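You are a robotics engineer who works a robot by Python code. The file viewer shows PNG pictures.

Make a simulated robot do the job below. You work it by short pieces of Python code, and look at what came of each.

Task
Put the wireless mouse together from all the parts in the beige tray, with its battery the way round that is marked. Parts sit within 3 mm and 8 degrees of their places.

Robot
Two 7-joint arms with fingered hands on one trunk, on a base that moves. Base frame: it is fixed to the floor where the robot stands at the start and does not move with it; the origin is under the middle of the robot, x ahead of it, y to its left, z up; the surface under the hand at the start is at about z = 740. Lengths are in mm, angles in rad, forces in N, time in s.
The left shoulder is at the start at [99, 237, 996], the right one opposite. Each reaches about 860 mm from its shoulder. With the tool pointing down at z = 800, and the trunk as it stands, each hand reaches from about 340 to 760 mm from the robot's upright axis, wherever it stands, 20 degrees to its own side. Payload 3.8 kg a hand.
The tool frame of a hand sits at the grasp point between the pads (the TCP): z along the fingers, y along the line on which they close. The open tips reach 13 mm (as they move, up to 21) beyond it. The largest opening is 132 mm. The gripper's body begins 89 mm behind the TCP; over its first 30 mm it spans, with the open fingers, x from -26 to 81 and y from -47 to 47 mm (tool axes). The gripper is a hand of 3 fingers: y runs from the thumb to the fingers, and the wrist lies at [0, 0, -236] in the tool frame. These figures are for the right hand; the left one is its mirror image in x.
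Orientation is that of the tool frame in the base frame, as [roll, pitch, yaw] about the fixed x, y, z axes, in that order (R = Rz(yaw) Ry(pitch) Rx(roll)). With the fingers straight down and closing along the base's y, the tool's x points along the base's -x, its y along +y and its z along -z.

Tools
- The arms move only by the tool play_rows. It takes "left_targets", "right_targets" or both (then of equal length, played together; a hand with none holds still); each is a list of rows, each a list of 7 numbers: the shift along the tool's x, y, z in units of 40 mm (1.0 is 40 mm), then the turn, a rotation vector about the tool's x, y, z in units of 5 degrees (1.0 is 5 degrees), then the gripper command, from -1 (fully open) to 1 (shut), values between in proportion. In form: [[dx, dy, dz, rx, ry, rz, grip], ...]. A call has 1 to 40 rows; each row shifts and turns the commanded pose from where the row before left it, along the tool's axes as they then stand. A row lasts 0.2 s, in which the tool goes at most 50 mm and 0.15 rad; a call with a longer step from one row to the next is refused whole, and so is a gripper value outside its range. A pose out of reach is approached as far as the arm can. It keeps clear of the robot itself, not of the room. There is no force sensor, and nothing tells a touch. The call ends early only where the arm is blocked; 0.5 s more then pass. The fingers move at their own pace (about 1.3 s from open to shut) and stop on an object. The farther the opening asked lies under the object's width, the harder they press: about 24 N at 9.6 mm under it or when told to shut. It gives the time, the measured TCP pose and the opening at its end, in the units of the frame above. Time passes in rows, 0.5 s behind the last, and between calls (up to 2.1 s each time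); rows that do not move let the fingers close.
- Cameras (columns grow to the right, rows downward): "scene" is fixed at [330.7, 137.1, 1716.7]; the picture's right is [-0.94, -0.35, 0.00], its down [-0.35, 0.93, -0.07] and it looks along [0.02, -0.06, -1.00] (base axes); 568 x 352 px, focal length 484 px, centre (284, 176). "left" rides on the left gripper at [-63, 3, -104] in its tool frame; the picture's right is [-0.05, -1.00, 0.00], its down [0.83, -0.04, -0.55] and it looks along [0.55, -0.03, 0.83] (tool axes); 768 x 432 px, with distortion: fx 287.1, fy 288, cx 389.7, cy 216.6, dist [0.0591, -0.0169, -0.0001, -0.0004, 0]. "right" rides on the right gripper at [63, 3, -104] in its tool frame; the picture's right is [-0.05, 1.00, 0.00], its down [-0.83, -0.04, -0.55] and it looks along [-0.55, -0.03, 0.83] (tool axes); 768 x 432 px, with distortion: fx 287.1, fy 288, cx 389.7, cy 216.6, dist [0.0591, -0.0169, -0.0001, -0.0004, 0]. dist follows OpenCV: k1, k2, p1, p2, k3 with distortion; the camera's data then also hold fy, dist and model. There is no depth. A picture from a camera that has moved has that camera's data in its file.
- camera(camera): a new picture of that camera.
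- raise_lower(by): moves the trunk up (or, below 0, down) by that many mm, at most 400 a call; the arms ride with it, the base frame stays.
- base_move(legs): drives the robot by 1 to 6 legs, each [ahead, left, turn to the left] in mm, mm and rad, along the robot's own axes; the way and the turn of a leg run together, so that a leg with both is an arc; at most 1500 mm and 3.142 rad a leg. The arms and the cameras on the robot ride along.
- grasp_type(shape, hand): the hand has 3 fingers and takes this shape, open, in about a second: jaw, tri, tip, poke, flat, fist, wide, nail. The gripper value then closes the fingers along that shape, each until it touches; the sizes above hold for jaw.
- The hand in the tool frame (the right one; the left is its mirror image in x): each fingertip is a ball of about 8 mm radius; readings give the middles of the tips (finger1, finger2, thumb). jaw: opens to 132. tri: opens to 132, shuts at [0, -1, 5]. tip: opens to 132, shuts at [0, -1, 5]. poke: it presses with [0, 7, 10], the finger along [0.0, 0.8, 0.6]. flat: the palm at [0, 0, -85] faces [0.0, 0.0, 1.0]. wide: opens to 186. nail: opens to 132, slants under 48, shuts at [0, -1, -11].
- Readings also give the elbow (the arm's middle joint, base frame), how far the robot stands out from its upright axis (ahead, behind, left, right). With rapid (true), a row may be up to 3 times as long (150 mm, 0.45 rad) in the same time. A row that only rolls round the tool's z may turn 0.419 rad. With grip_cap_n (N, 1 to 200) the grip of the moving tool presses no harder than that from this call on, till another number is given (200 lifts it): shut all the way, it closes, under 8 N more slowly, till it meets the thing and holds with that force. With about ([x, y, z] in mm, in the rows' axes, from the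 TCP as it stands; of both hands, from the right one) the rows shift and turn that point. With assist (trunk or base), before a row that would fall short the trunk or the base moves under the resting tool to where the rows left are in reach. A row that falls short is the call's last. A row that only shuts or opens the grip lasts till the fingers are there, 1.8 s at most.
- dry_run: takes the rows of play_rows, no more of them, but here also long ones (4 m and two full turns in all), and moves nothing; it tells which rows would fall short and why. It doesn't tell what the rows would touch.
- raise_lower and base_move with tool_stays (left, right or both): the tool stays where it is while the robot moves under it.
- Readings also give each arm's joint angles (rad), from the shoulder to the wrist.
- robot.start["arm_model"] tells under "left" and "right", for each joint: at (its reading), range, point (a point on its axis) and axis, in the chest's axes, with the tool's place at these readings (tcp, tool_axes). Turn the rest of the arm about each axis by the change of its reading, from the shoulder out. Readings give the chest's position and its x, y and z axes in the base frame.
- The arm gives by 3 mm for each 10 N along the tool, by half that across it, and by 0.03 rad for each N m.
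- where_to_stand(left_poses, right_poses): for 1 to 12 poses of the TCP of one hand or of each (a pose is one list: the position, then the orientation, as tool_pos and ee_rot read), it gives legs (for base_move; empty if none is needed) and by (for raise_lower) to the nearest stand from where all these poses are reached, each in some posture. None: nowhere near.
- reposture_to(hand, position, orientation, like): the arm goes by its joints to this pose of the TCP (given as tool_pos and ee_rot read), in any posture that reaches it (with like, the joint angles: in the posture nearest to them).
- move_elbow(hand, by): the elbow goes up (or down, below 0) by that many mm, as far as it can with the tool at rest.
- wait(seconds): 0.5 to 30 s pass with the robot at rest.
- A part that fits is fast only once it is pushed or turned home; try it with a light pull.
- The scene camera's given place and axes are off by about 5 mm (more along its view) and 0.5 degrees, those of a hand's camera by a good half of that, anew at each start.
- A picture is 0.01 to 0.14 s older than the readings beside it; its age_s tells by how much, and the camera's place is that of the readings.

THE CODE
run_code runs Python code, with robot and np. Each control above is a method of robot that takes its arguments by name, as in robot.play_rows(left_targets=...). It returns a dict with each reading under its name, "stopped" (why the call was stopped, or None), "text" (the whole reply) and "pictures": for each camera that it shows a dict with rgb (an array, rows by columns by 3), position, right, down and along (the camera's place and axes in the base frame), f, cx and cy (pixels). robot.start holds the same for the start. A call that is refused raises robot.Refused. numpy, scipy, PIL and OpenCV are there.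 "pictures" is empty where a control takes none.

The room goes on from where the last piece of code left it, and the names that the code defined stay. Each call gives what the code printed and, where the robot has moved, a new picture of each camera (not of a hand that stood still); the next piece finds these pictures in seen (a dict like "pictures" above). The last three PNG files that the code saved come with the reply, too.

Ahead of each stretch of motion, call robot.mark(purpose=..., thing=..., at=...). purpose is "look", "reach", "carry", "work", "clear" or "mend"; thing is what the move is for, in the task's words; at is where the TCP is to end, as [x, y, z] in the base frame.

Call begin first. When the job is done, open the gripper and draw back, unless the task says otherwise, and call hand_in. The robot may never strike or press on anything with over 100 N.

Request:
begin()

```text
The code runs in /workdir/runs/start0.
t: 0.0
left_tool_pos: [341.2, 276.6, 947.4]
left_ee_rot: [3.141, -0.001, 3.141]
left_finger_gap: 131.9
left_shape: jaw
left_fingertips: [[-11.9, 74.4, 5.2], [11.9, 73.6, 6.0], [-0.4, -75.0, 4.6]]
left_joint angles: [1.552, 1.587, -0.22, 2.3, -0.995, 2.011, -0.281]
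left_elbow: [242.2, 525.8, 1040.7]
right_tool_pos: [470.2, -3.9, 946.8]
right_ee_rot: [3.14, 0.003, -3.141]
right_finger_gap: 131.8
right_shape: jaw
right_fingertips: [[12.0, 73.7, 5.9], [-12.5, 74.6, 4.7], [-0.5, -75.0, 3.9]]
right_joint angles: [2.171, 0.672, -0.89, 1.637, 1.714, -2.011, -0.072]
right_elbow: [422.2, -268.9, 1054.2]
trunk travel left (down, up): [-300.0, 182.0]
robot x, y, heading: [-0.3, -5.8, 0.004]
stands out: [513.0, 289.0, 594.0, 336.0]
chest position: [55.5, 0.6, 1001.8]
chest axes: [[0.8433, 0.0, -0.5375], [0.0, 1.0, 0.0], [0.5375, 0.0, 0.8433]]
at 0 s; pictures: scene, right, left
```

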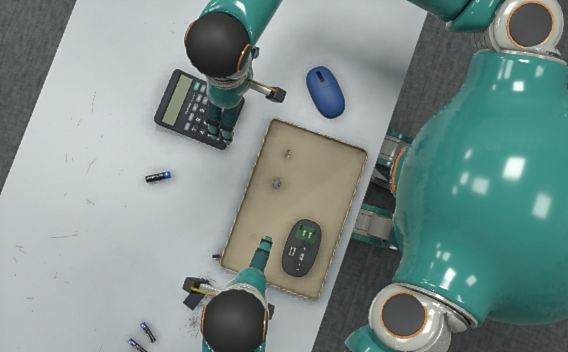

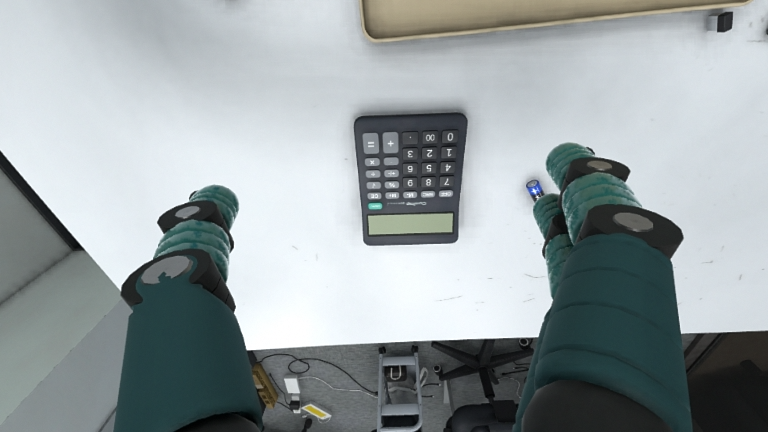

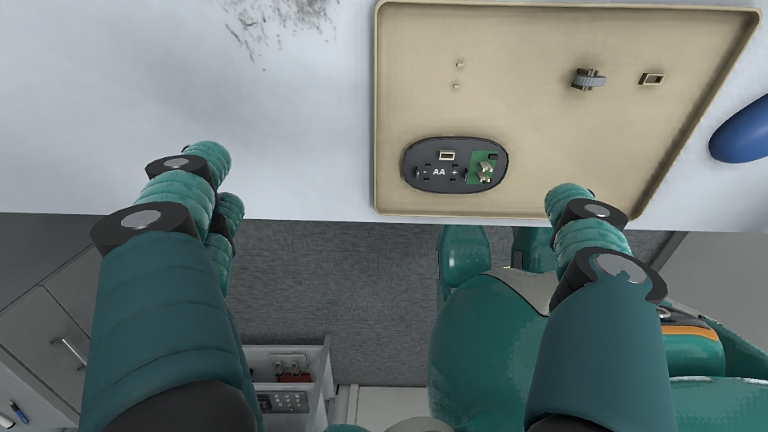

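```python
import cv2, numpy as np
from PIL import Image
print(robot.start.keys())
P = robot.start['pictures']
for k,v in P.items():
    print(k, {a:(b if a!='rgb' else b.shape) for a,b in v.items()})
def crop(pic, x0,y0,x1,y1,s,name):
    im = pic['rgb'][y0:y1,x0:x1]
    im = cv2.resize(im,None,fx=s,fy=s,interpolation=cv2.INTER_CUBIC)
    Image.fromarray(im).save(name)
crop(P['scene'],120,40,400,352,4,'a.png')
crop(P['left'],370,0,768,230,4,'b.png')
crop(P['left'],390,120,520,210,10,'c.png')
print(robot.start['arm_model'])
```

```text
dict_keys(['stopped', 'text', 't', 'left_tool_pos', 'left_ee_rot', 'left_finger_gap', 'left_shape', 'left_fingertips', 'left_joint angles', 'left_elbow', 'right_tool_pos', 'right_ee_rot', 'right_finger_gap', 'right_shape', 'right_fingertips', 'right_joint angles', 'right_elbow', 'trunk travel left (down, up)', 'robot x, y, heading', 'stands out', 'chest position', 'chest axes', 'pictures', 'arm_model'])
scene {'position': array([ 330.7,  137.1, 1716.7]), 'right': array([-0.936, -0.352,  0.   ]), 'down': array([-0.3512,  0.934 , -0.0661]), 'along': array([ 0.0233, -0.0619, -0.9978]), 'f': 483.6, 'cx': 284.0, 'cy': 176.0, 'age_s': 0.044, 'rgb': (352, 568, 3)}
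right {'position': array([ 407.1,   -1.3, 1051.4]), 'right': array([ 5.190e-02,  9.986e-01, -6.000e-04]), 'down': array([ 0.8293, -0.0427,  0.5571]), 'along': array([ 0.5563, -0.0294, -0.8304]), 'f': 287.1, 'cx': 389.7, 'cy': 216.6, 'fy': 288.0, 'dist': array([ 0.0591, -0.0169, -0.0001, -0.0004,  0.    ]), 'model': 'radial', 'age_s': 0.023, 'rgb': (432, 768, 3)}
left {'position': array([ 404.3,  281.2, 1050.6]), 'right': array([ 5.220e-02, -9.986e-01,  6.000e-04]), 'down': array([-0.8308, -0.0431,  0.5549]), 'along': array([-0.5541, -0.0295, -0.8319]), 'f': 287.1, 'cx': 389.7, 'cy': 216.6, 'fy': 288.0, 'dist': array([ 0.0591, -0.0169, -0.0001, -0.0004,  0.    ]), 'model': 'radial', 'age_s': 0.03, 'rgb': (432, 768, 3)}
{'left': {'at': [1.55125, 1.58703, -0.21939, 2.30034, -0.99571, 2.00992, -0.281], 'range': [[-1.15192, 2.96706], [-0.40143, 2.56563], [-2.56563, 2.56563], [0.03491, 2.51327], [-2.86234, 2.86234], [-2.00713, 2.00713], [-3.00197, 3.00197]], 'point': [[20.0, 173.9, 0.0], [40.4, 237.0, 19.1], [67.5, 325.9, 46.0], [137.4, 523.0, 135.8], [146.5, 453.6, 206.9], [143.1, 277.6, 306.6], [172.7, 277.6, 260.3]], 'axis': [[0.0, -0.9553, -0.2955], [0.0196, -0.2955, 0.9552], [-0.2799, -0.9188, -0.2785], [0.9326, -0.1913, -0.3061], [0.0166, 0.8698, -0.4931], [0.8099, 0.2775, 0.5168], [-0.5378, -0.0006, 0.8431]], 'slides': [False, False, False, False, False, False, False], 'tcp': [270.2, 277.7, 107.4], 'tool_axes': [[-0.8431, -0.0003, -0.5378], [-0.0006, 1.0, 0.0004], [0.5378, 0.0006, -0.8431]]}, 'right': {'at': [2.17154, 0.67178, -0.88942, 1.63712, 1.71356, -2.0101, -0.07226], 'range': [[-1.15192, 2.96706], [-0.40143, 2.56563], [-2.56563, 2.56563], [0.03491, 2.51327], [-2.86234, 2.86234], [-2.00713, 2.00713], [-3.00197, 3.00197]], 'point': [[20.0, -173.9, 0.0], [36.8, -233.5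, 30.5], [111.2, -252.0, 89.5], [281.0, -268.8, 240.2], [286.8, -186.7, 296.5], [251.7, -4.0, 376.1], [281.3, -4.1, 329.8]], 'axis': [[0.0, -0.9553, 0.2955], [0.5653, -0.2438, -0.7881], [0.7686, -0.1914, 0.6105], [-0.6278, -0.4095, 0.662], [-0.1739, 0.9027, 0.3935], [0.8403, -0.0723, 0.5373], [0.5387, -0.0001, -0.8425]], 'slides': [False, False, False, False, False, False, False], 'tcp': [379.0, -4.1, 177.0], 'tool_axes': [[-0.8425, 0.0, -0.5387], [0.0001, 1.0, -0.0001], [0.5387, -0.0001, -0.8425]]}}
at 0 s; pictures: a.png, b.png, c.png
```

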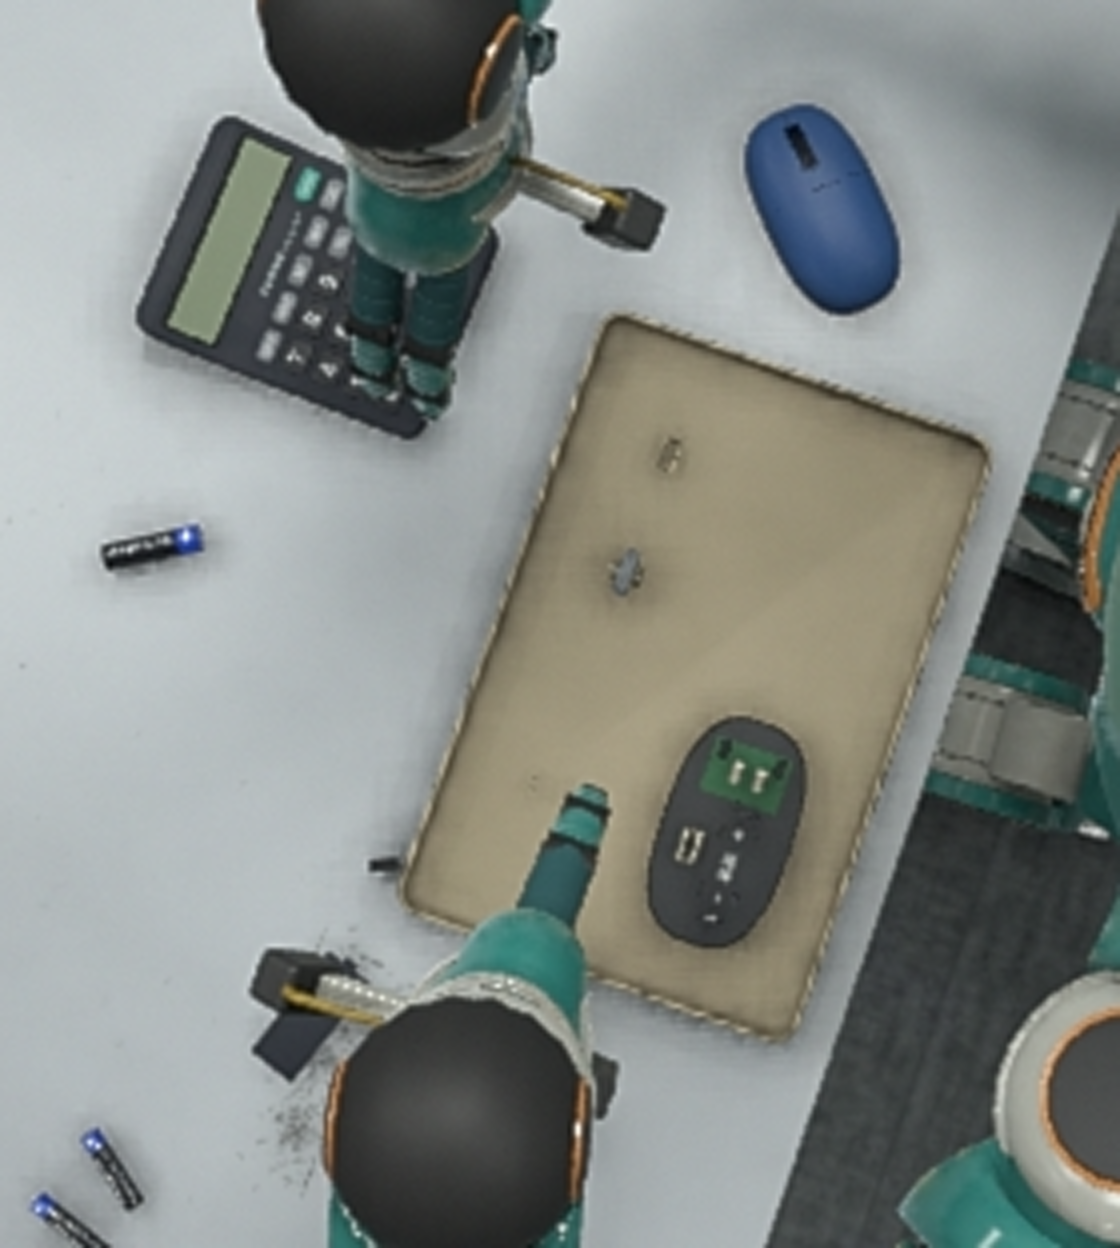

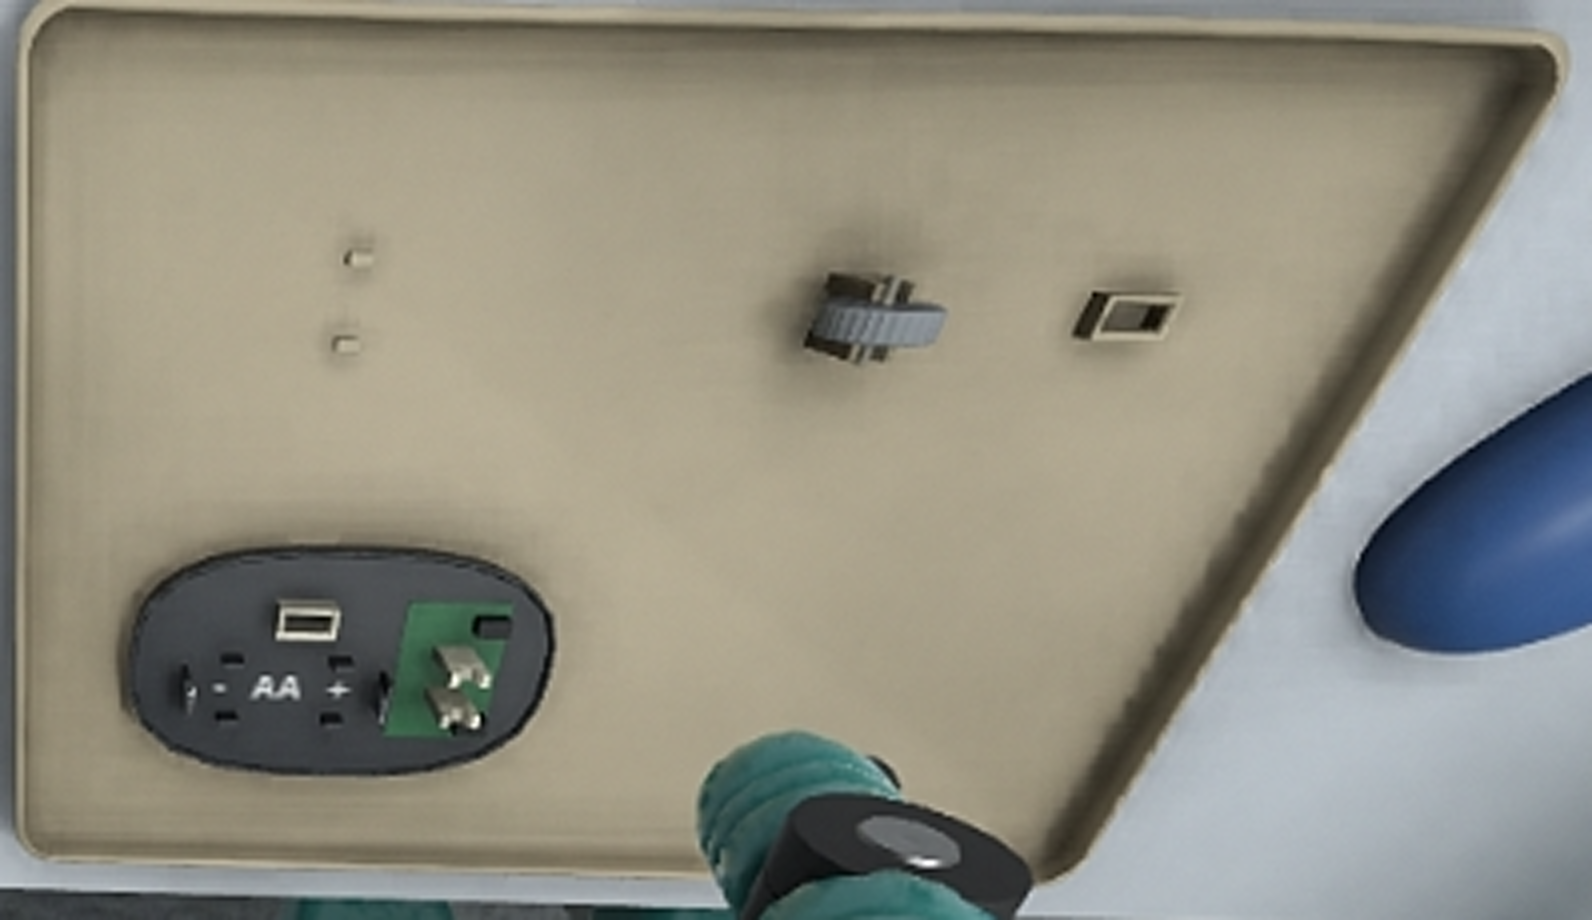

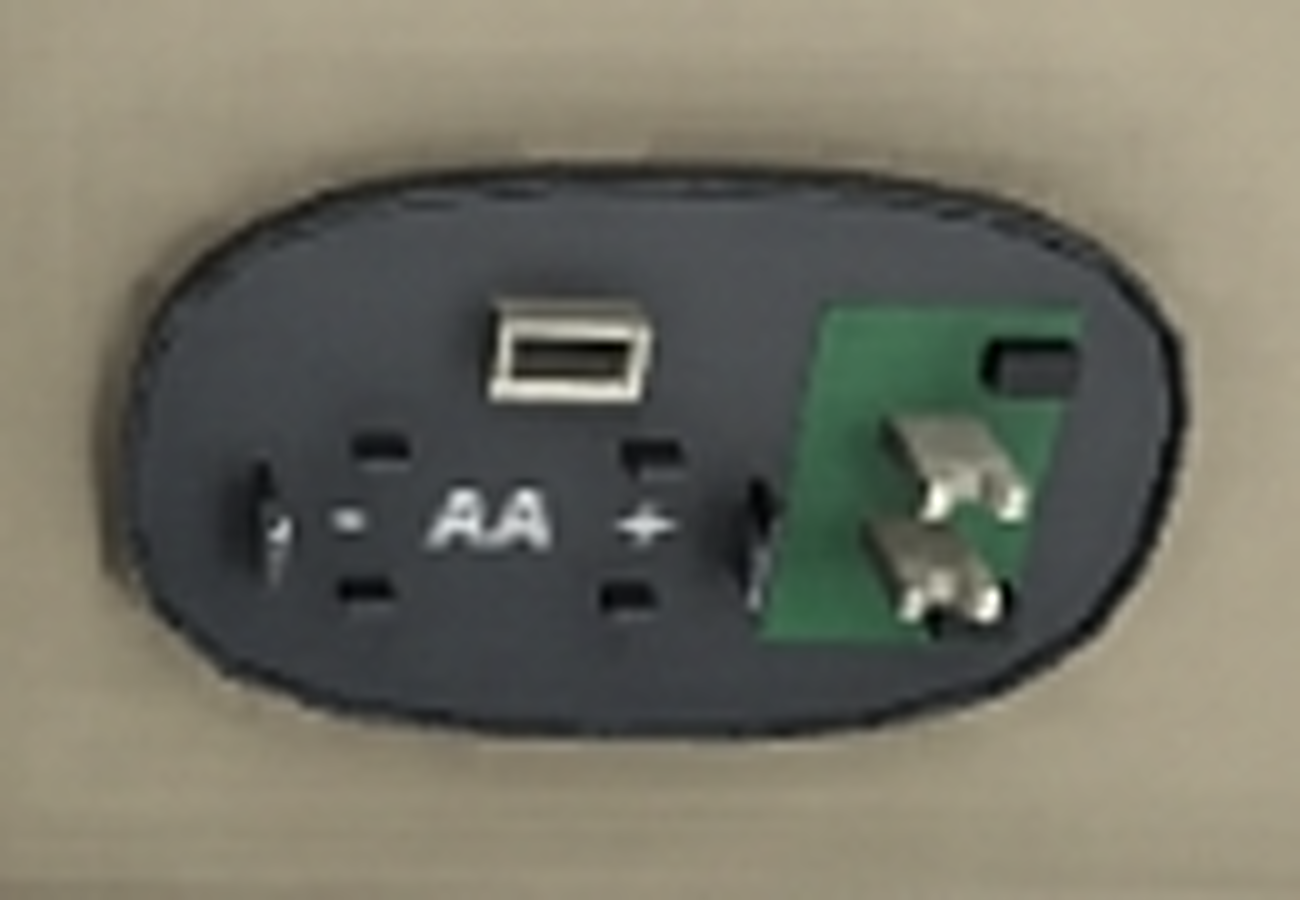

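```python
from scipy.spatial.transform import Rotation as Rot
def ray(pic,u,v):
    if 'dist' in pic:
        K=np.array([[pic['f'],0,pic['cx']],[0,pic['fy'],pic['cy']],[0,0,1]])
        p=cv2.undistortPointsIter(np.array([[[u,v]]],float),K,np.array(pic['dist']),None,None,(3,100,1e-9))[0,0]
    else:
        p=np.array([(u-pic['cx'])/pic['f'],(v-pic['cy'])/pic['f']])
    d=p[0]*np.array(pic['right'])+p[1]*np.array(pic['down'])+np.array(pic['along'])
    return np.array(pic['position'],float),d/np.linalg.norm(d)
def bp(pic,u,v,z):
    o,d=ray(pic,u,v); return o+d*(z-o[2])/d[2]
def proj(pic,X):
    X=np.atleast_2d(np.array(X,float))-np.array(pic['position'])
    c=np.stack([X@pic['right'],X@pic['down'],X@pic['along']],1)
    x=c[:,0]/c[:,2]; y=c[:,1]/c[:,2]
    if 'dist' in pic:
        k1,k2,p1,p2,k3=pic['dist']; r2=x*x+y*y
        g=1+k1*r2+k2*r2*r2+k3*r2**3
        x,y=x*g+2*p1*x*y+p2*(r2+2*x*x), y*g+p1*(r2+2*y*y)+2*p2*x*y
        return np.stack([pic['f']*x+pic['cx'],pic['fy']*y+pic['cy']],1)
    return np.stack([pic['f']*x+pic['cx'],pic['f']*y+pic['cy']],1)
def tri(obs):
    A=np.zeros((3,3));b=np.zeros(3);R=[]
    for pic,u,v in obs:
        o,d=ray(pic,u,v);M=np.eye(3)-np.outer(d,d);A+=M;b+=M@o;R.append((o,M))
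    X=np.linalg.solve(A,b)
    return X,[float(np.linalg.norm(M@(X-o))) for o,M in R]
crop(P['right'],660,0,768,70,10,'a.png')
crop(P['right'],490,140,600,250,8,'b.png')
crop(P['left'],550,45,690,115,10,'c.png')
S=P['scene']
np.set_printoptions(precision=1,suppress=True)
for n,(u,v) in dict(batt=(158,177),batt_plus=(170,174.5),batt_minus=(146,179.5),shell=(325.5,92),dongle=(216,256),wheel=(276.5,183),stand=(287.5,154),base=(301.5,248),t1=(273,119),t2=(367,150),t3=(318,300),t4=(220,266)).items():
    print(n,bp(S,u,v,745))
print(tri([(S,276.5,183),(P['left'],589,80)]))
print(tri([(S,287.5,154),(P['left'],653,78)]))
print(tri([(S,216,256),(P['right'],722,22)]))
print(tri([(S,167,175),(P['right'],535,188)]))
print(tri([(S,302,257),(P['left'],439,172)]))
```

```text
batt [590.1 168.  745. ]
batt_plus [569.4 154.8 745. ]
batt_minus [610.9 181.2 745. ]
shell [ 334.6 -113.5  745. ]
dongle [424. 274. 745.]
wheel [362.5  95.3 745. ]
stand [362.4  32.6 745. ]
base [270.1 199.2 745. ]
t1 [415.1 -23.8 745. ]
t2 [214.9 -31.5 745. ]
t3 [203.8 283.5 745. ]
t4 [409.4 289.6 745. ]
(array([364.5,  95.1, 753. ]), [2.343283771030838, 2.3432837710307965])
(array([365.9,  31.9, 744.6]), [3.532069300014536, 3.532069300014605])
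(array([425.1, 272.8, 754.5]), [2.0444944278306654, 2.044494427830535])
(array([572.9, 157. , 756.3]), [1.2437028780857717, 1.243702878085891])
(array([262.7, 215.7, 739.5]), [0.3185797648735516, 0.31857976487359674])
at 0 s; pictures: a.png, b.png, c.png
```

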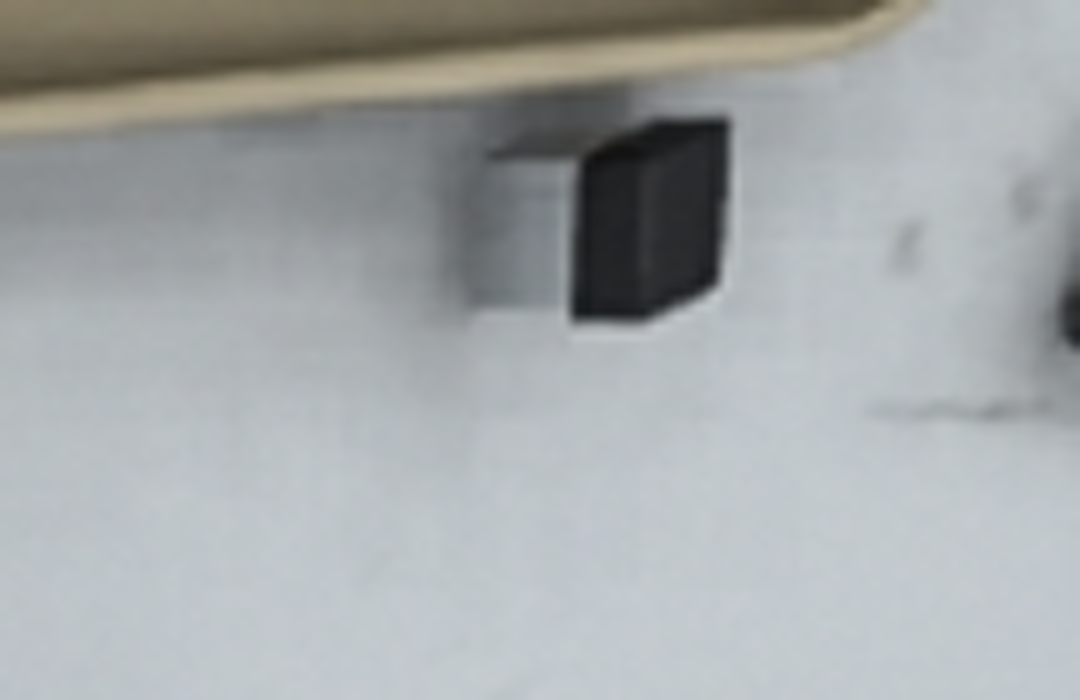

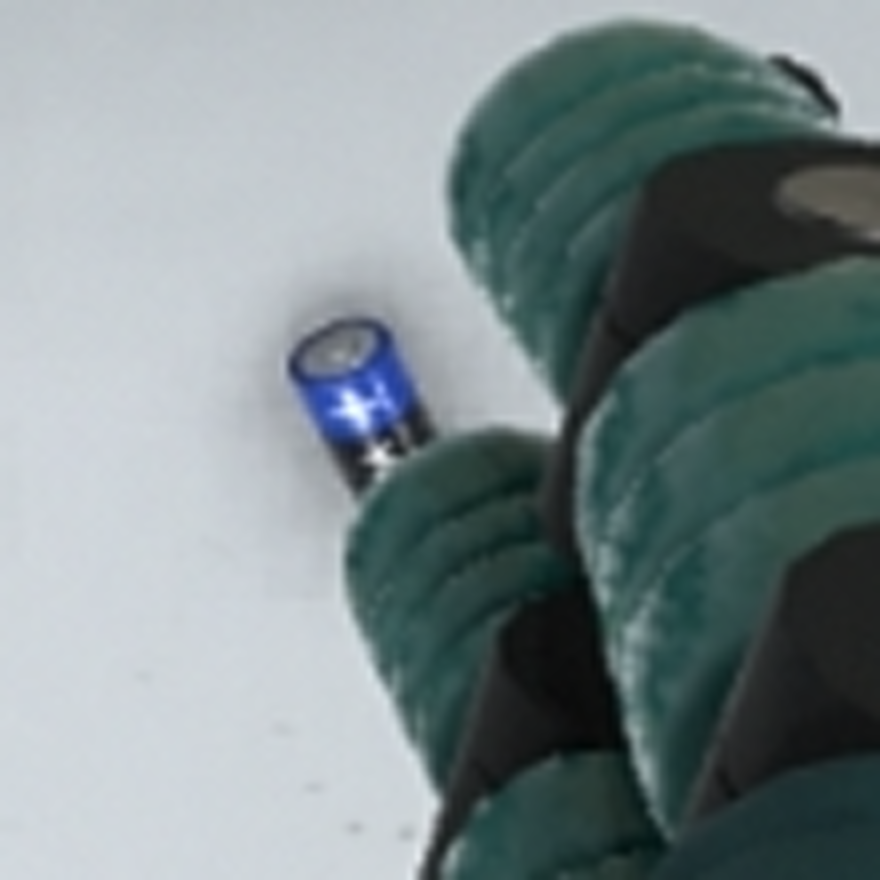

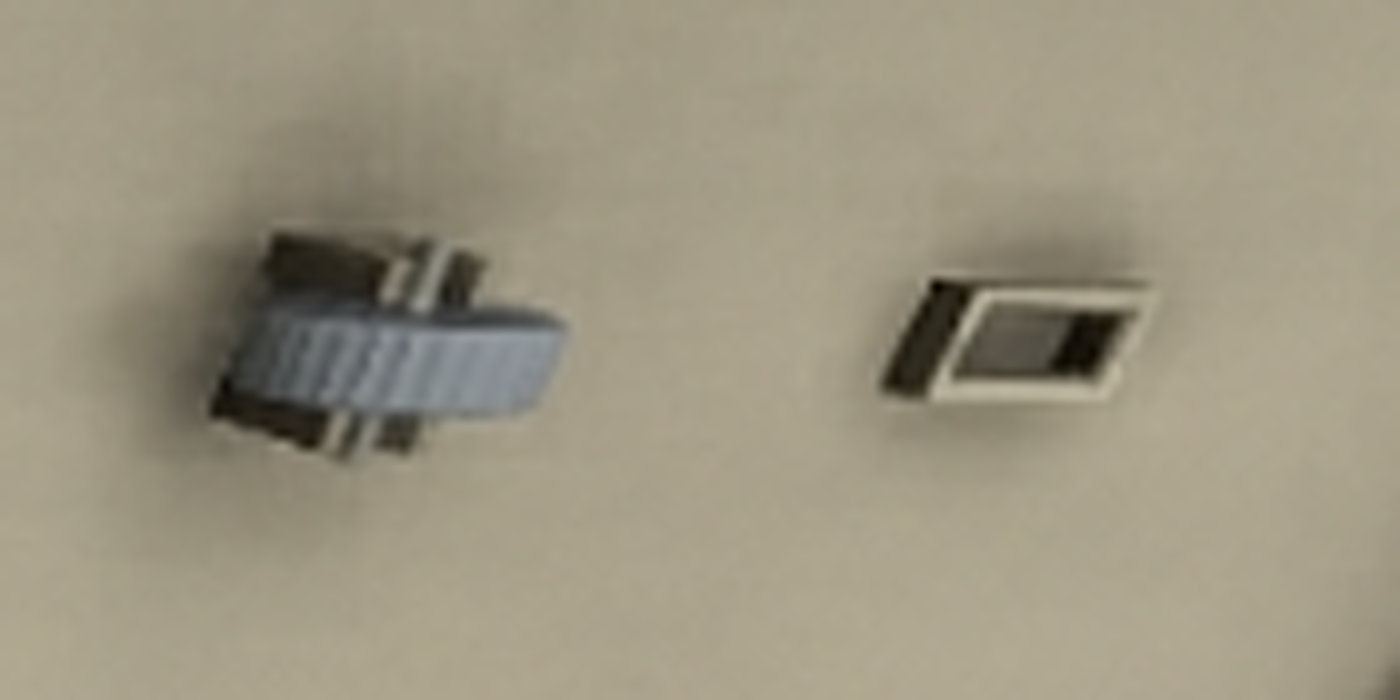

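```python
L=P['left']
crop(L,0,200,768,432,2,'a.png')
crop(S,0,0,568,352,3,'b.png')
for uv in [(330,338),(330,385),(400,388),(245,347),(100,262),(0,310),(700,235),(670,232)]:
    print(uv,bp(L,*uv,0),bp(L,*uv,400),bp(L,*uv,740))
def pose(x,y,z,a): return [x,y,z,np.pi,0,np.radians(a)]
print(robot.where_to_stand(left_poses=[pose(590,168,755,212),pose(263,215,760,270),pose(425,273,760,180),pose(282,205,765,270),pose(363,95,765,180),pose(263,165,765,180)])['text'])
print(robot.where_to_stand(left_poses=[pose(590,168,755,212),pose(263,215,760,270),pose(425,273,760,180),pose(282,205,765,270)],right_poses=[pose(363,95,765,180),pose(263,165,765,180),pose(335,-113,760,129),pose(270,200,765,90)])['text'])
print(robot.where_to_stand(left_poses=[pose(590,168,755,212),pose(263,215,760,270),pose(425,273,760,180),pose(282,205,765,270)],right_poses=[pose(363,95,765,180),pose(263,165,765,180),pose(335,-113,760,309),pose(270,200,765,270)])['text'])
```

```text
(330, 338) [-1188.3   556.8     0. ] [-581.9  451.9  400. ] [-66.5 362.7 740. ]
(330, 385) [-1724.8   586.5     0. ] [-914.2  470.2  400. ] [-225.1  371.5  740. ]
(400, 388) [-1744.3    94.9     0. ] [-926.3  165.8  400. ] [-230.9  226.1  740. ]
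(245, 347) [-1292.9  1075.1     0. ] [-646.7  772.8  400. ] [-97.5 515.9 740. ]
(100, 262) [-620.9 1587.6    0. ] [-230.6 1090.2  400. ] [101.2 667.4 740. ]
(0, 310) [-989.1 2256.9    0. ] [-458.6 1504.7  400. ] [ -7.6 865.3 740. ]
(700, 235) [ -321.8 -1125.1     0. ] [ -45.3 -589.6  400. ] [ 189.6 -134.5  740. ]
(670, 232) [-312.7 -989.6    0. ] [ -39.7 -505.8  400. ] [192.3 -94.5 740. ]
legs: []
by: -200.0
legs: []
by: 100.0
legs: []
by: 100.0
at 0 s; pictures: scene, a.png, b.png
```

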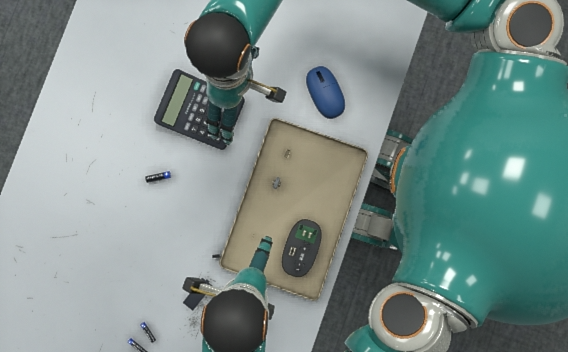

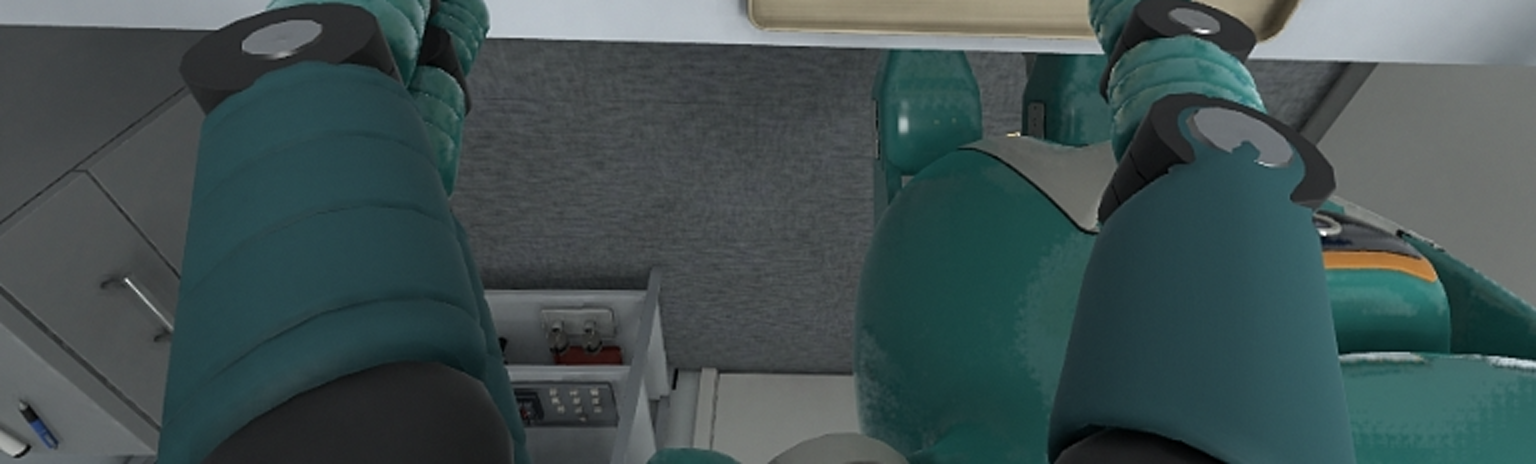

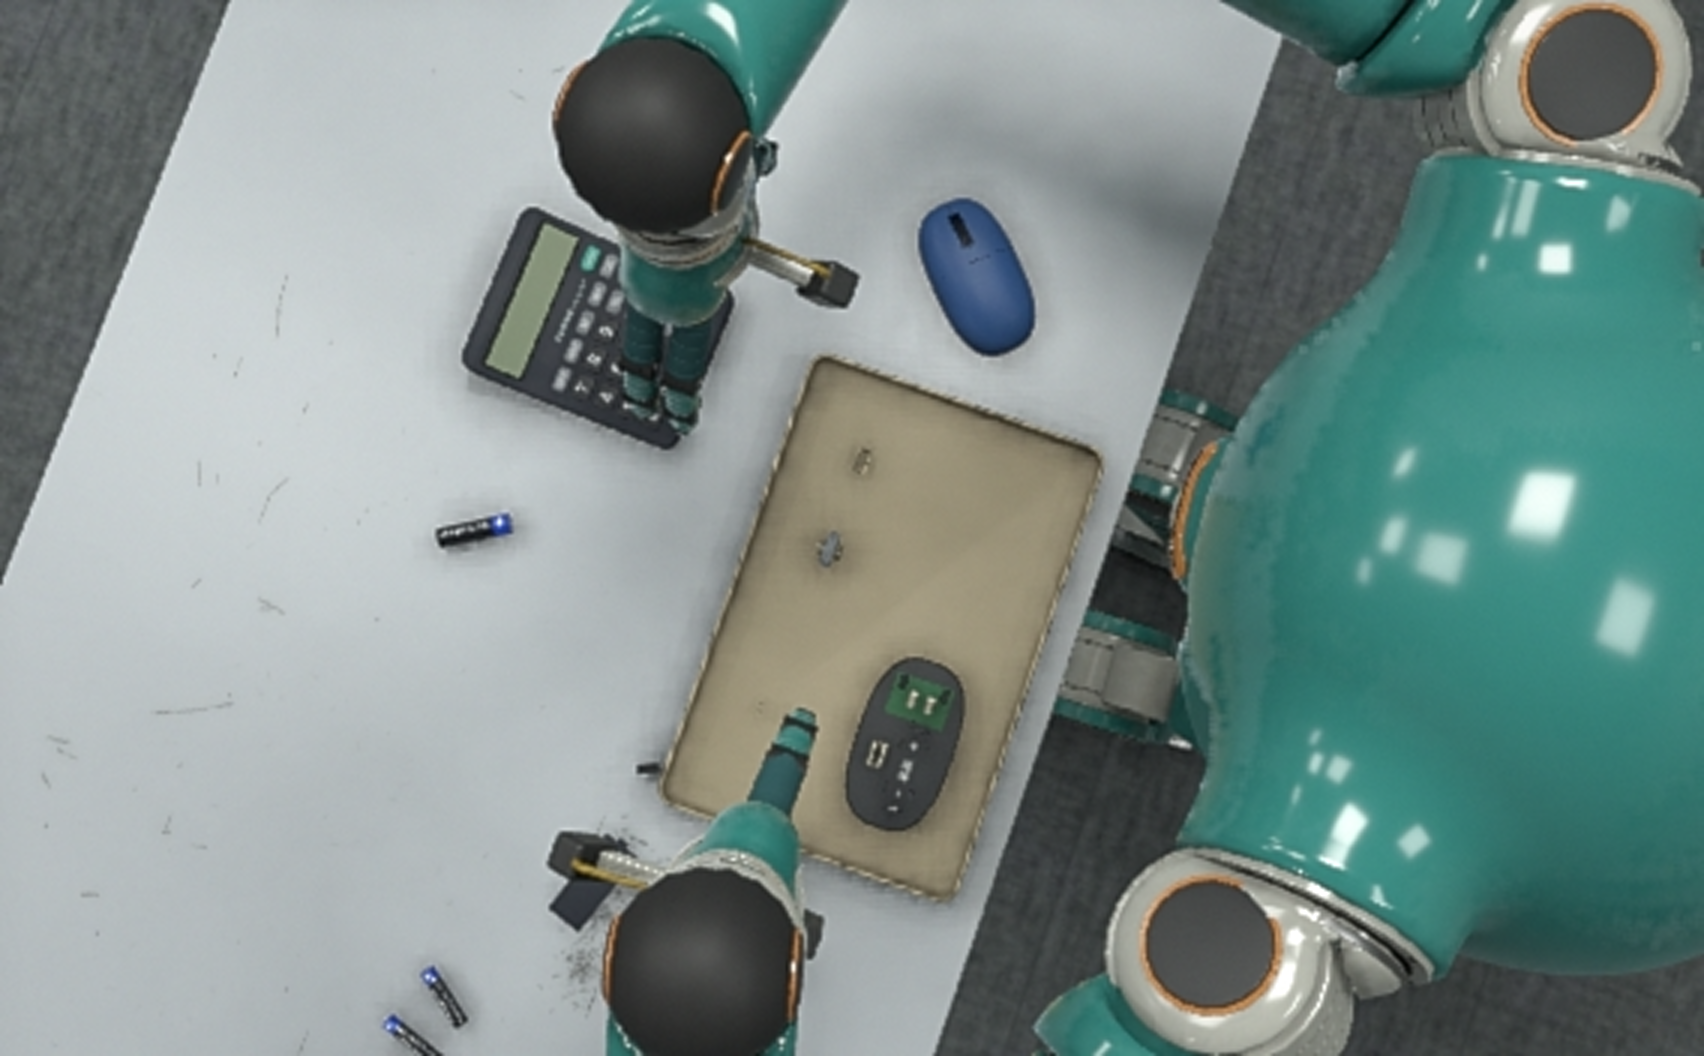

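```python
def Rdown(a,tilt=0.0,roll=0.0):
    # tool x at heading a (deg), z down; tilt about tool y, roll about tool x (deg)
    return (Rot.from_euler('xyz',[np.pi,0,np.radians(a)])*Rot.from_euler('y',tilt,degrees=True)*Rot.from_euler('x',roll,degrees=True))
last=robot.start
def meas(h,r=None):
    r=r or last
    return np.array(r[h+'_tool_pos'],float),Rot.from_euler('xyz',r[h+'_ee_rot'])
def rows_from(poses,p0,R0):
    rows=[];p,R=p0,R0
    for q,Q,g in poses:
        d=R.inv().apply(np.array(q)-p)/40
        w=np.degrees((R.inv()*Q).as_rotvec())/5
        rows.append([*map(float,d),*map(float,w),float(g)])
        p,R=np.array(q,float),Q
    return rows
def dry(h,wps,off=(0,0,0)):
    p,R=meas(h)
    rows=rows_from([(np.array(w[:3],float)-np.array(off),Rdown(w[3]),-1) for w in wps],p,R)
    return robot.dry_run(**{h+'_targets':rows})['text']
for off in [(0,0,0),(-100,0,0),(-100,90,0)]:
    print('---',off)
    print(dry('left',[(425,273,800,180),(425,273,755,180),(425,273,800,180),(282,205,800,270),(282,205,760,270),(282,205,820,270),(590,168,800,212),(590,168,745,212),(590,168,800,212),(263,215,800,270),(263,215,750,270)],off))
    print(dry('right',[(363,95,800,180),(363,95,760,180),(363,95,800,180),(263,165,800,180),(263,165,760,180),(263,165,820,180),(335,-113,820,129),(335,-113,750,129),(335,-113,820,129),(270,200,820,90),(270,200,755,90)],off))
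```

```text
--- (0, 0, 0)
left hand would fall short: row 4, 5, 6, 7, 10, 11 (row 4: joint 4, 6 at its end (1 is at the shoulder); short by 64.0 mm and 0.628 rad; the last pose is in reach with the trunk moved by 100.0 mm; with assist the robot looks for a place from which the rows are in reach)
left fingertips at the last pose, as now bent (base frame): [[189.0, 228.0, 744.0], [189.0, 204.0, 744.0], [338.0, 216.0, 746.0]]
every row is in reach
right fingertips at the last pose, as now bent (base frame): [[343.0, 212.0, 750.0], [343.0, 188.0, 750.0], [194.0, 200.0, 752.0]]
--- (-100, 0, 0)
every row is in reach
left fingertips at the last pose, as now bent (base frame): [[289.0, 228.0, 745.0], [289.0, 204.0, 745.0], [438.0, 216.0, 746.0]]
right hand would fall short: row 5, 10, 11 (row 5: the arm would meet the other arm; short by 16.0 mm and 0.0 rad; the last pose is in reach with the trunk moved by 100.0 mm; with assist the robot looks for a place from which the rows are in reach)
right fingertips at the last pose, as now bent (base frame): [[443.0, 212.0, 750.0], [443.0, 188.0, 750.0], [294.0, 200.0, 751.0]]
--- (-100, 90, 0)
every row is in reach
left fingertips at the last pose, as now bent (base frame): [[289.0, 138.0, 745.0], [289.0, 114.0, 745.0], [438.0, 126.0, 746.0]]
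every row is in reach
right fingertips at the last pose, as now bent (base frame): [[443.0, 122.0, 750.0], [443.0, 98.0, 750.0], [294.0, 110.0, 752.0]]
at 0 s; pictures: scene
```

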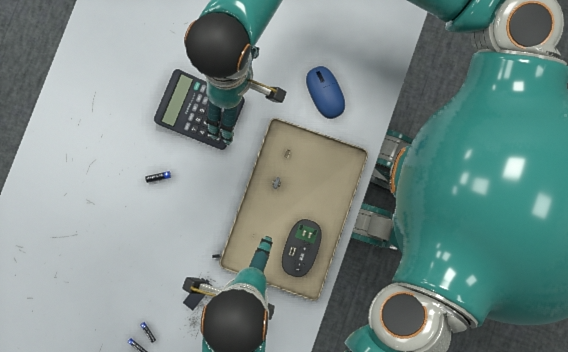

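```python
for off in [(-100,90,0),(-130,90,0),(-160,90,0)]:
    print('---',off)
    print(dry('left',[(425,273,860,180),(425,273,755,180),(425,273,800,180),(240,205,860,270),(240,205,745,270),(282,205,820,270),(620,168,860,212),(620,168,745,212),(590,168,800,212),(263,215,860,270),(263,215,750,270),(425,273,755,90)],off).split('\n')[0])
    print(dry('right',[(363,95,860,180),(363,95,760,180),(363,95,800,180),(240,165,860,180),(240,165,760,180),(263,165,820,180),(335,-113,860,129),(335,-113,750,129),(335,-113,820,129),(250,220,860,90),(250,220,755,90)],off).split('\n')[0])
    print(dry('right',[(363,95,860,270),(363,95,760,270),(363,95,800,270),(240,165,860,270),(240,165,760,270),(263,165,820,270),(335,-113,860,309),(335,-113,750,309),(335,-113,820,309),(250,220,860,270),(250,220,755,270)],off).split('\n')[0])
```

```text
--- (-100, 90, 0)
left hand would fall short: row 7, 8 (row 7: the arm is stretched; short by 21.0 mm and 0.052 rad; another posture of the arm reaches the last pose; with assist the robot looks for a place from which the rows are in reach)
every row is in reach
every row is in reach
--- (-130, 90, 0)
left hand would fall short: row 7, 8, 9 (row 7: the arm is stretched; short by 51.0 mm and 0.14 rad; another posture of the arm reaches the last pose; with assist the robot looks for a place from which the rows are in reach)
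every row is in reach
every row is in reach
--- (-160, 90, 0)
left hand would fall short: row 7, 8, 9 (row 7: the arm is stretched; short by 79.0 mm and 0.227 rad; another posture of the arm reaches the last pose; with assist the robot looks for a place from which the rows are in reach)
every row is in reach
every row is in reach
at 0 s; pictures: scene
```

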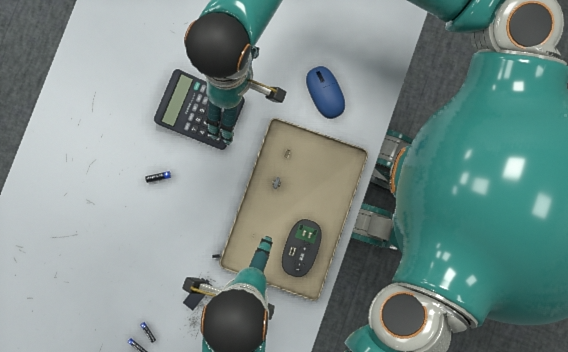

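```python
for off in [(-80,90,0),(-65,90,0),(-80,60,0),(-50,90,0)]:
    print('---',off)
    print(dry('left',[(425,273,860,180),(425,273,755,180),(425,273,800,180),(250,205,860,270),(250,205,745,270),(282,205,820,270),(605,168,860,212),(605,168,745,212),(590,168,800,212),(263,215,860,270),(263,215,750,270),(425,273,755,90)],off).split('\n')[0])
    print(dry('right',[(363,95,860,180),(363,95,760,180),(363,95,800,180),(240,165,860,180),(240,165,760,180),(263,165,820,180),(335,-113,860,129),(335,-113,750,129),(335,-113,820,129),(250,220,860,90),(250,220,755,90)],off).split('\n')[0])
    print(dry('right',[(363,95,860,270),(363,95,760,270),(363,95,800,270),(240,165,860,270),(240,165,760,270),(263,165,820,270),(335,-113,860,309),(335,-113,750,309),(335,-113,820,309),(250,220,860,270),(250,220,755,270)],off).split('\n')[0])
```

```text
--- (-80, 90, 0)
every row is in reach
every row is in reach
every row is in reach
--- (-65, 90, 0)
left hand would fall short: row 5 (row 5: joint 4, 6 at its end (1 is at the shoulder); short by 56.0 mm and 0.0 rad; another posture of the arm reaches the last pose; with assist the robot looks for a place from which the rows are in reach)
every row is in reach
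every row is in reach
--- (-80, 60, 0)
left hand would fall short: row 5 (row 5: joint 4, 6 at its end (1 is at the shoulder); short by 41.0 mm and 0.017 rad; another posture of the arm reaches the last pose; with assist the robot looks for a place from which the rows are in reach)
right hand would fall short: row 11 (row 11: the arm would meet the other arm; short by 21.0 mm and 0.0 rad; the last pose is in reach with the trunk moved by -50.0 mm; with assist the robot looks for a place from which the rows are in reach)
right hand would fall short: row 11 (row 11: the arm would meet the other arm; short by 22.0 mm and 0.0 rad; the last pose is in reach with the trunk moved by -50.0 mm; with assist the robot looks for a place from which the rows are in reach)
--- (-50, 90, 0)
left hand would fall short: row 5, 11, 12 (row 5: joint 4, 6 at its end (1 is at the shoulder); short by 107.0 mm and 0.0 rad; another posture of the arm reaches the last pose; with assist the robot looks for a place from which the rows are in reach)
every row is in reach
every row is in reach
at 0 s; pictures: scene
```

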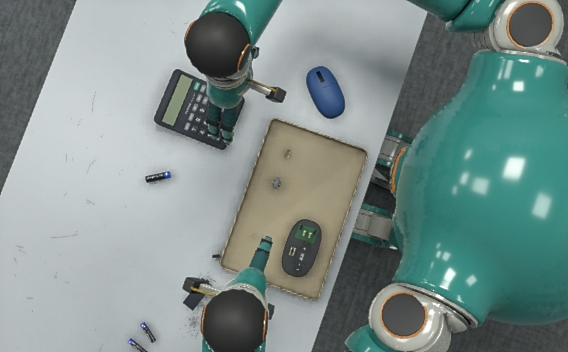

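```python
robot.mark(purpose='reach',thing='scroll wheel',at=[382,96,947])
last=robot.base_move(legs=[[-88,100,0]])
print(last['text'])
```

```text
t: 1.4
left_tool_pos: [248.7, 383.1, 946.9]
left_ee_rot: [-3.14, 0.001, -3.14]
left_finger_gap: 131.9
left_shape: jaw
left_fingertips: [[-11.9, 74.4, 5.2], [11.9, 73.6, 6.0], [-0.4, -75.0, 4.6]]
left_joint angles: [1.55, 1.588, -0.218, 2.3, -0.997, 2.009, -0.281]
left_elbow: [151.6, 626.5, 1042.2]
right_tool_pos: [379.7, 100.9, 946.8]
right_ee_rot: [-3.138, 0.004, -3.139]
right_finger_gap: 131.8
right_shape: jaw
right_fingertips: [[12.0, 73.7, 5.9], [-12.5, 74.6, 4.7], [-0.5, -75.0, 3.9]]
right_joint angles: [2.171, 0.672, -0.89, 1.637, 1.714, -2.011, -0.072]
right_elbow: [330.9, -165.4, 1051.5]
trunk travel left (down, up): [-300.0, 182.0]
robot x, y, heading: [-90.7, 101.3, -0.001]
stands out: [512.0, 290.0, 596.0, 334.0]
chest position: [-35.9, 104.9, 1001.4]
chest axes: [[0.8441, 0.0004, -0.5362], [-0.0017, 1.0, -0.002], [0.5362, 0.0026, 0.8441]]
at 1 s; pictures: scene, right, left
```

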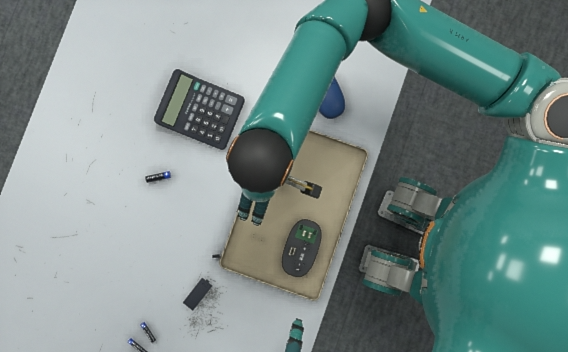

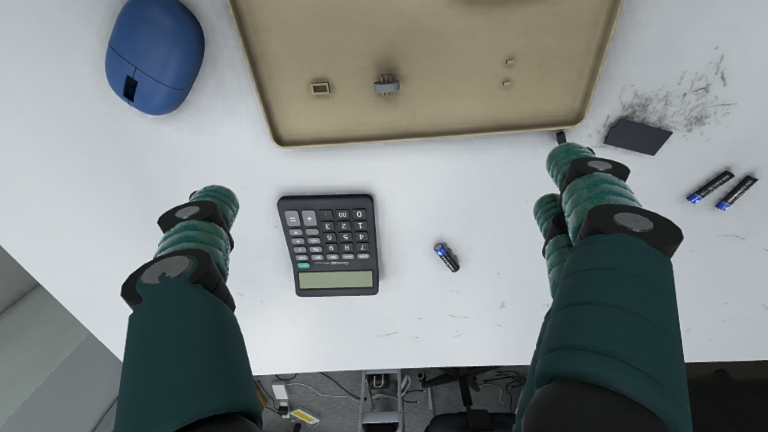

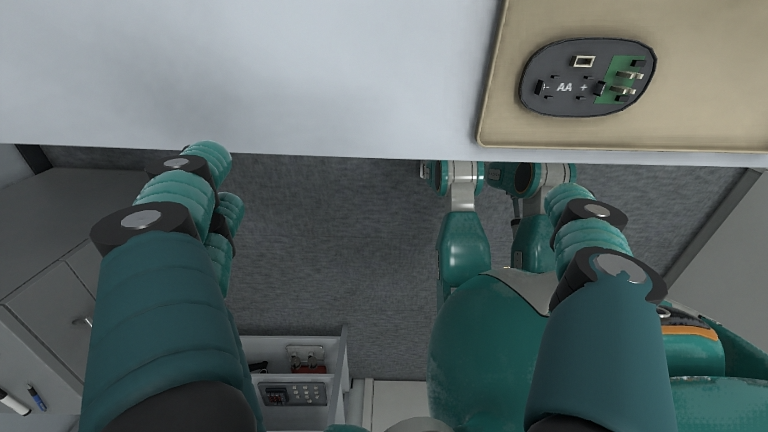

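```python
V={'S0':P['scene'],'L0':P['left'],'R0':P['right'],'S1':seen['scene'],'L1':seen['left'],'R1':seen['right']}
RD={'0':robot.start,'1':last}
crop(V['R1'],540,90,768,230,6,'a.png')
crop(V['L1'],505,25,670,130,9,'b.png')
crop(V['R1'],90,0,420,130,5,'c.png')
for k in ['L1','R1']: print({a:b for a,b in V[k].items() if a!='rgb'})
```

```text
{'position': array([ 311.7,  386.6, 1052.3]), 'right': array([ 0.1, -1. ,  0. ]), 'down': array([-0.8, -0. ,  0.6]), 'along': array([-0.6, -0. , -0.8]), 'f': 287.1, 'cx': 389.7, 'cy': 216.6, 'fy': 288.0, 'dist': array([ 0.1, -0. , -0. , -0. ,  0. ]), 'model': 'radial', 'age_s': 0.046}
{'position': array([ 315.1,  105.6, 1050.8]), 'right': array([ 0.1,  1. , -0. ]), 'down': array([ 0.8, -0. ,  0.6]), 'along': array([ 0.6, -0. , -0.8]), 'f': 287.1, 'cx': 389.7, 'cy': 216.6, 'fy': 288.0, 'dist': array([ 0.1, -0. , -0. , -0. ,  0. ]), 'model': 'radial', 'age_s': 0.039}
at 1 s; pictures: a.png, b.png, c.png
```

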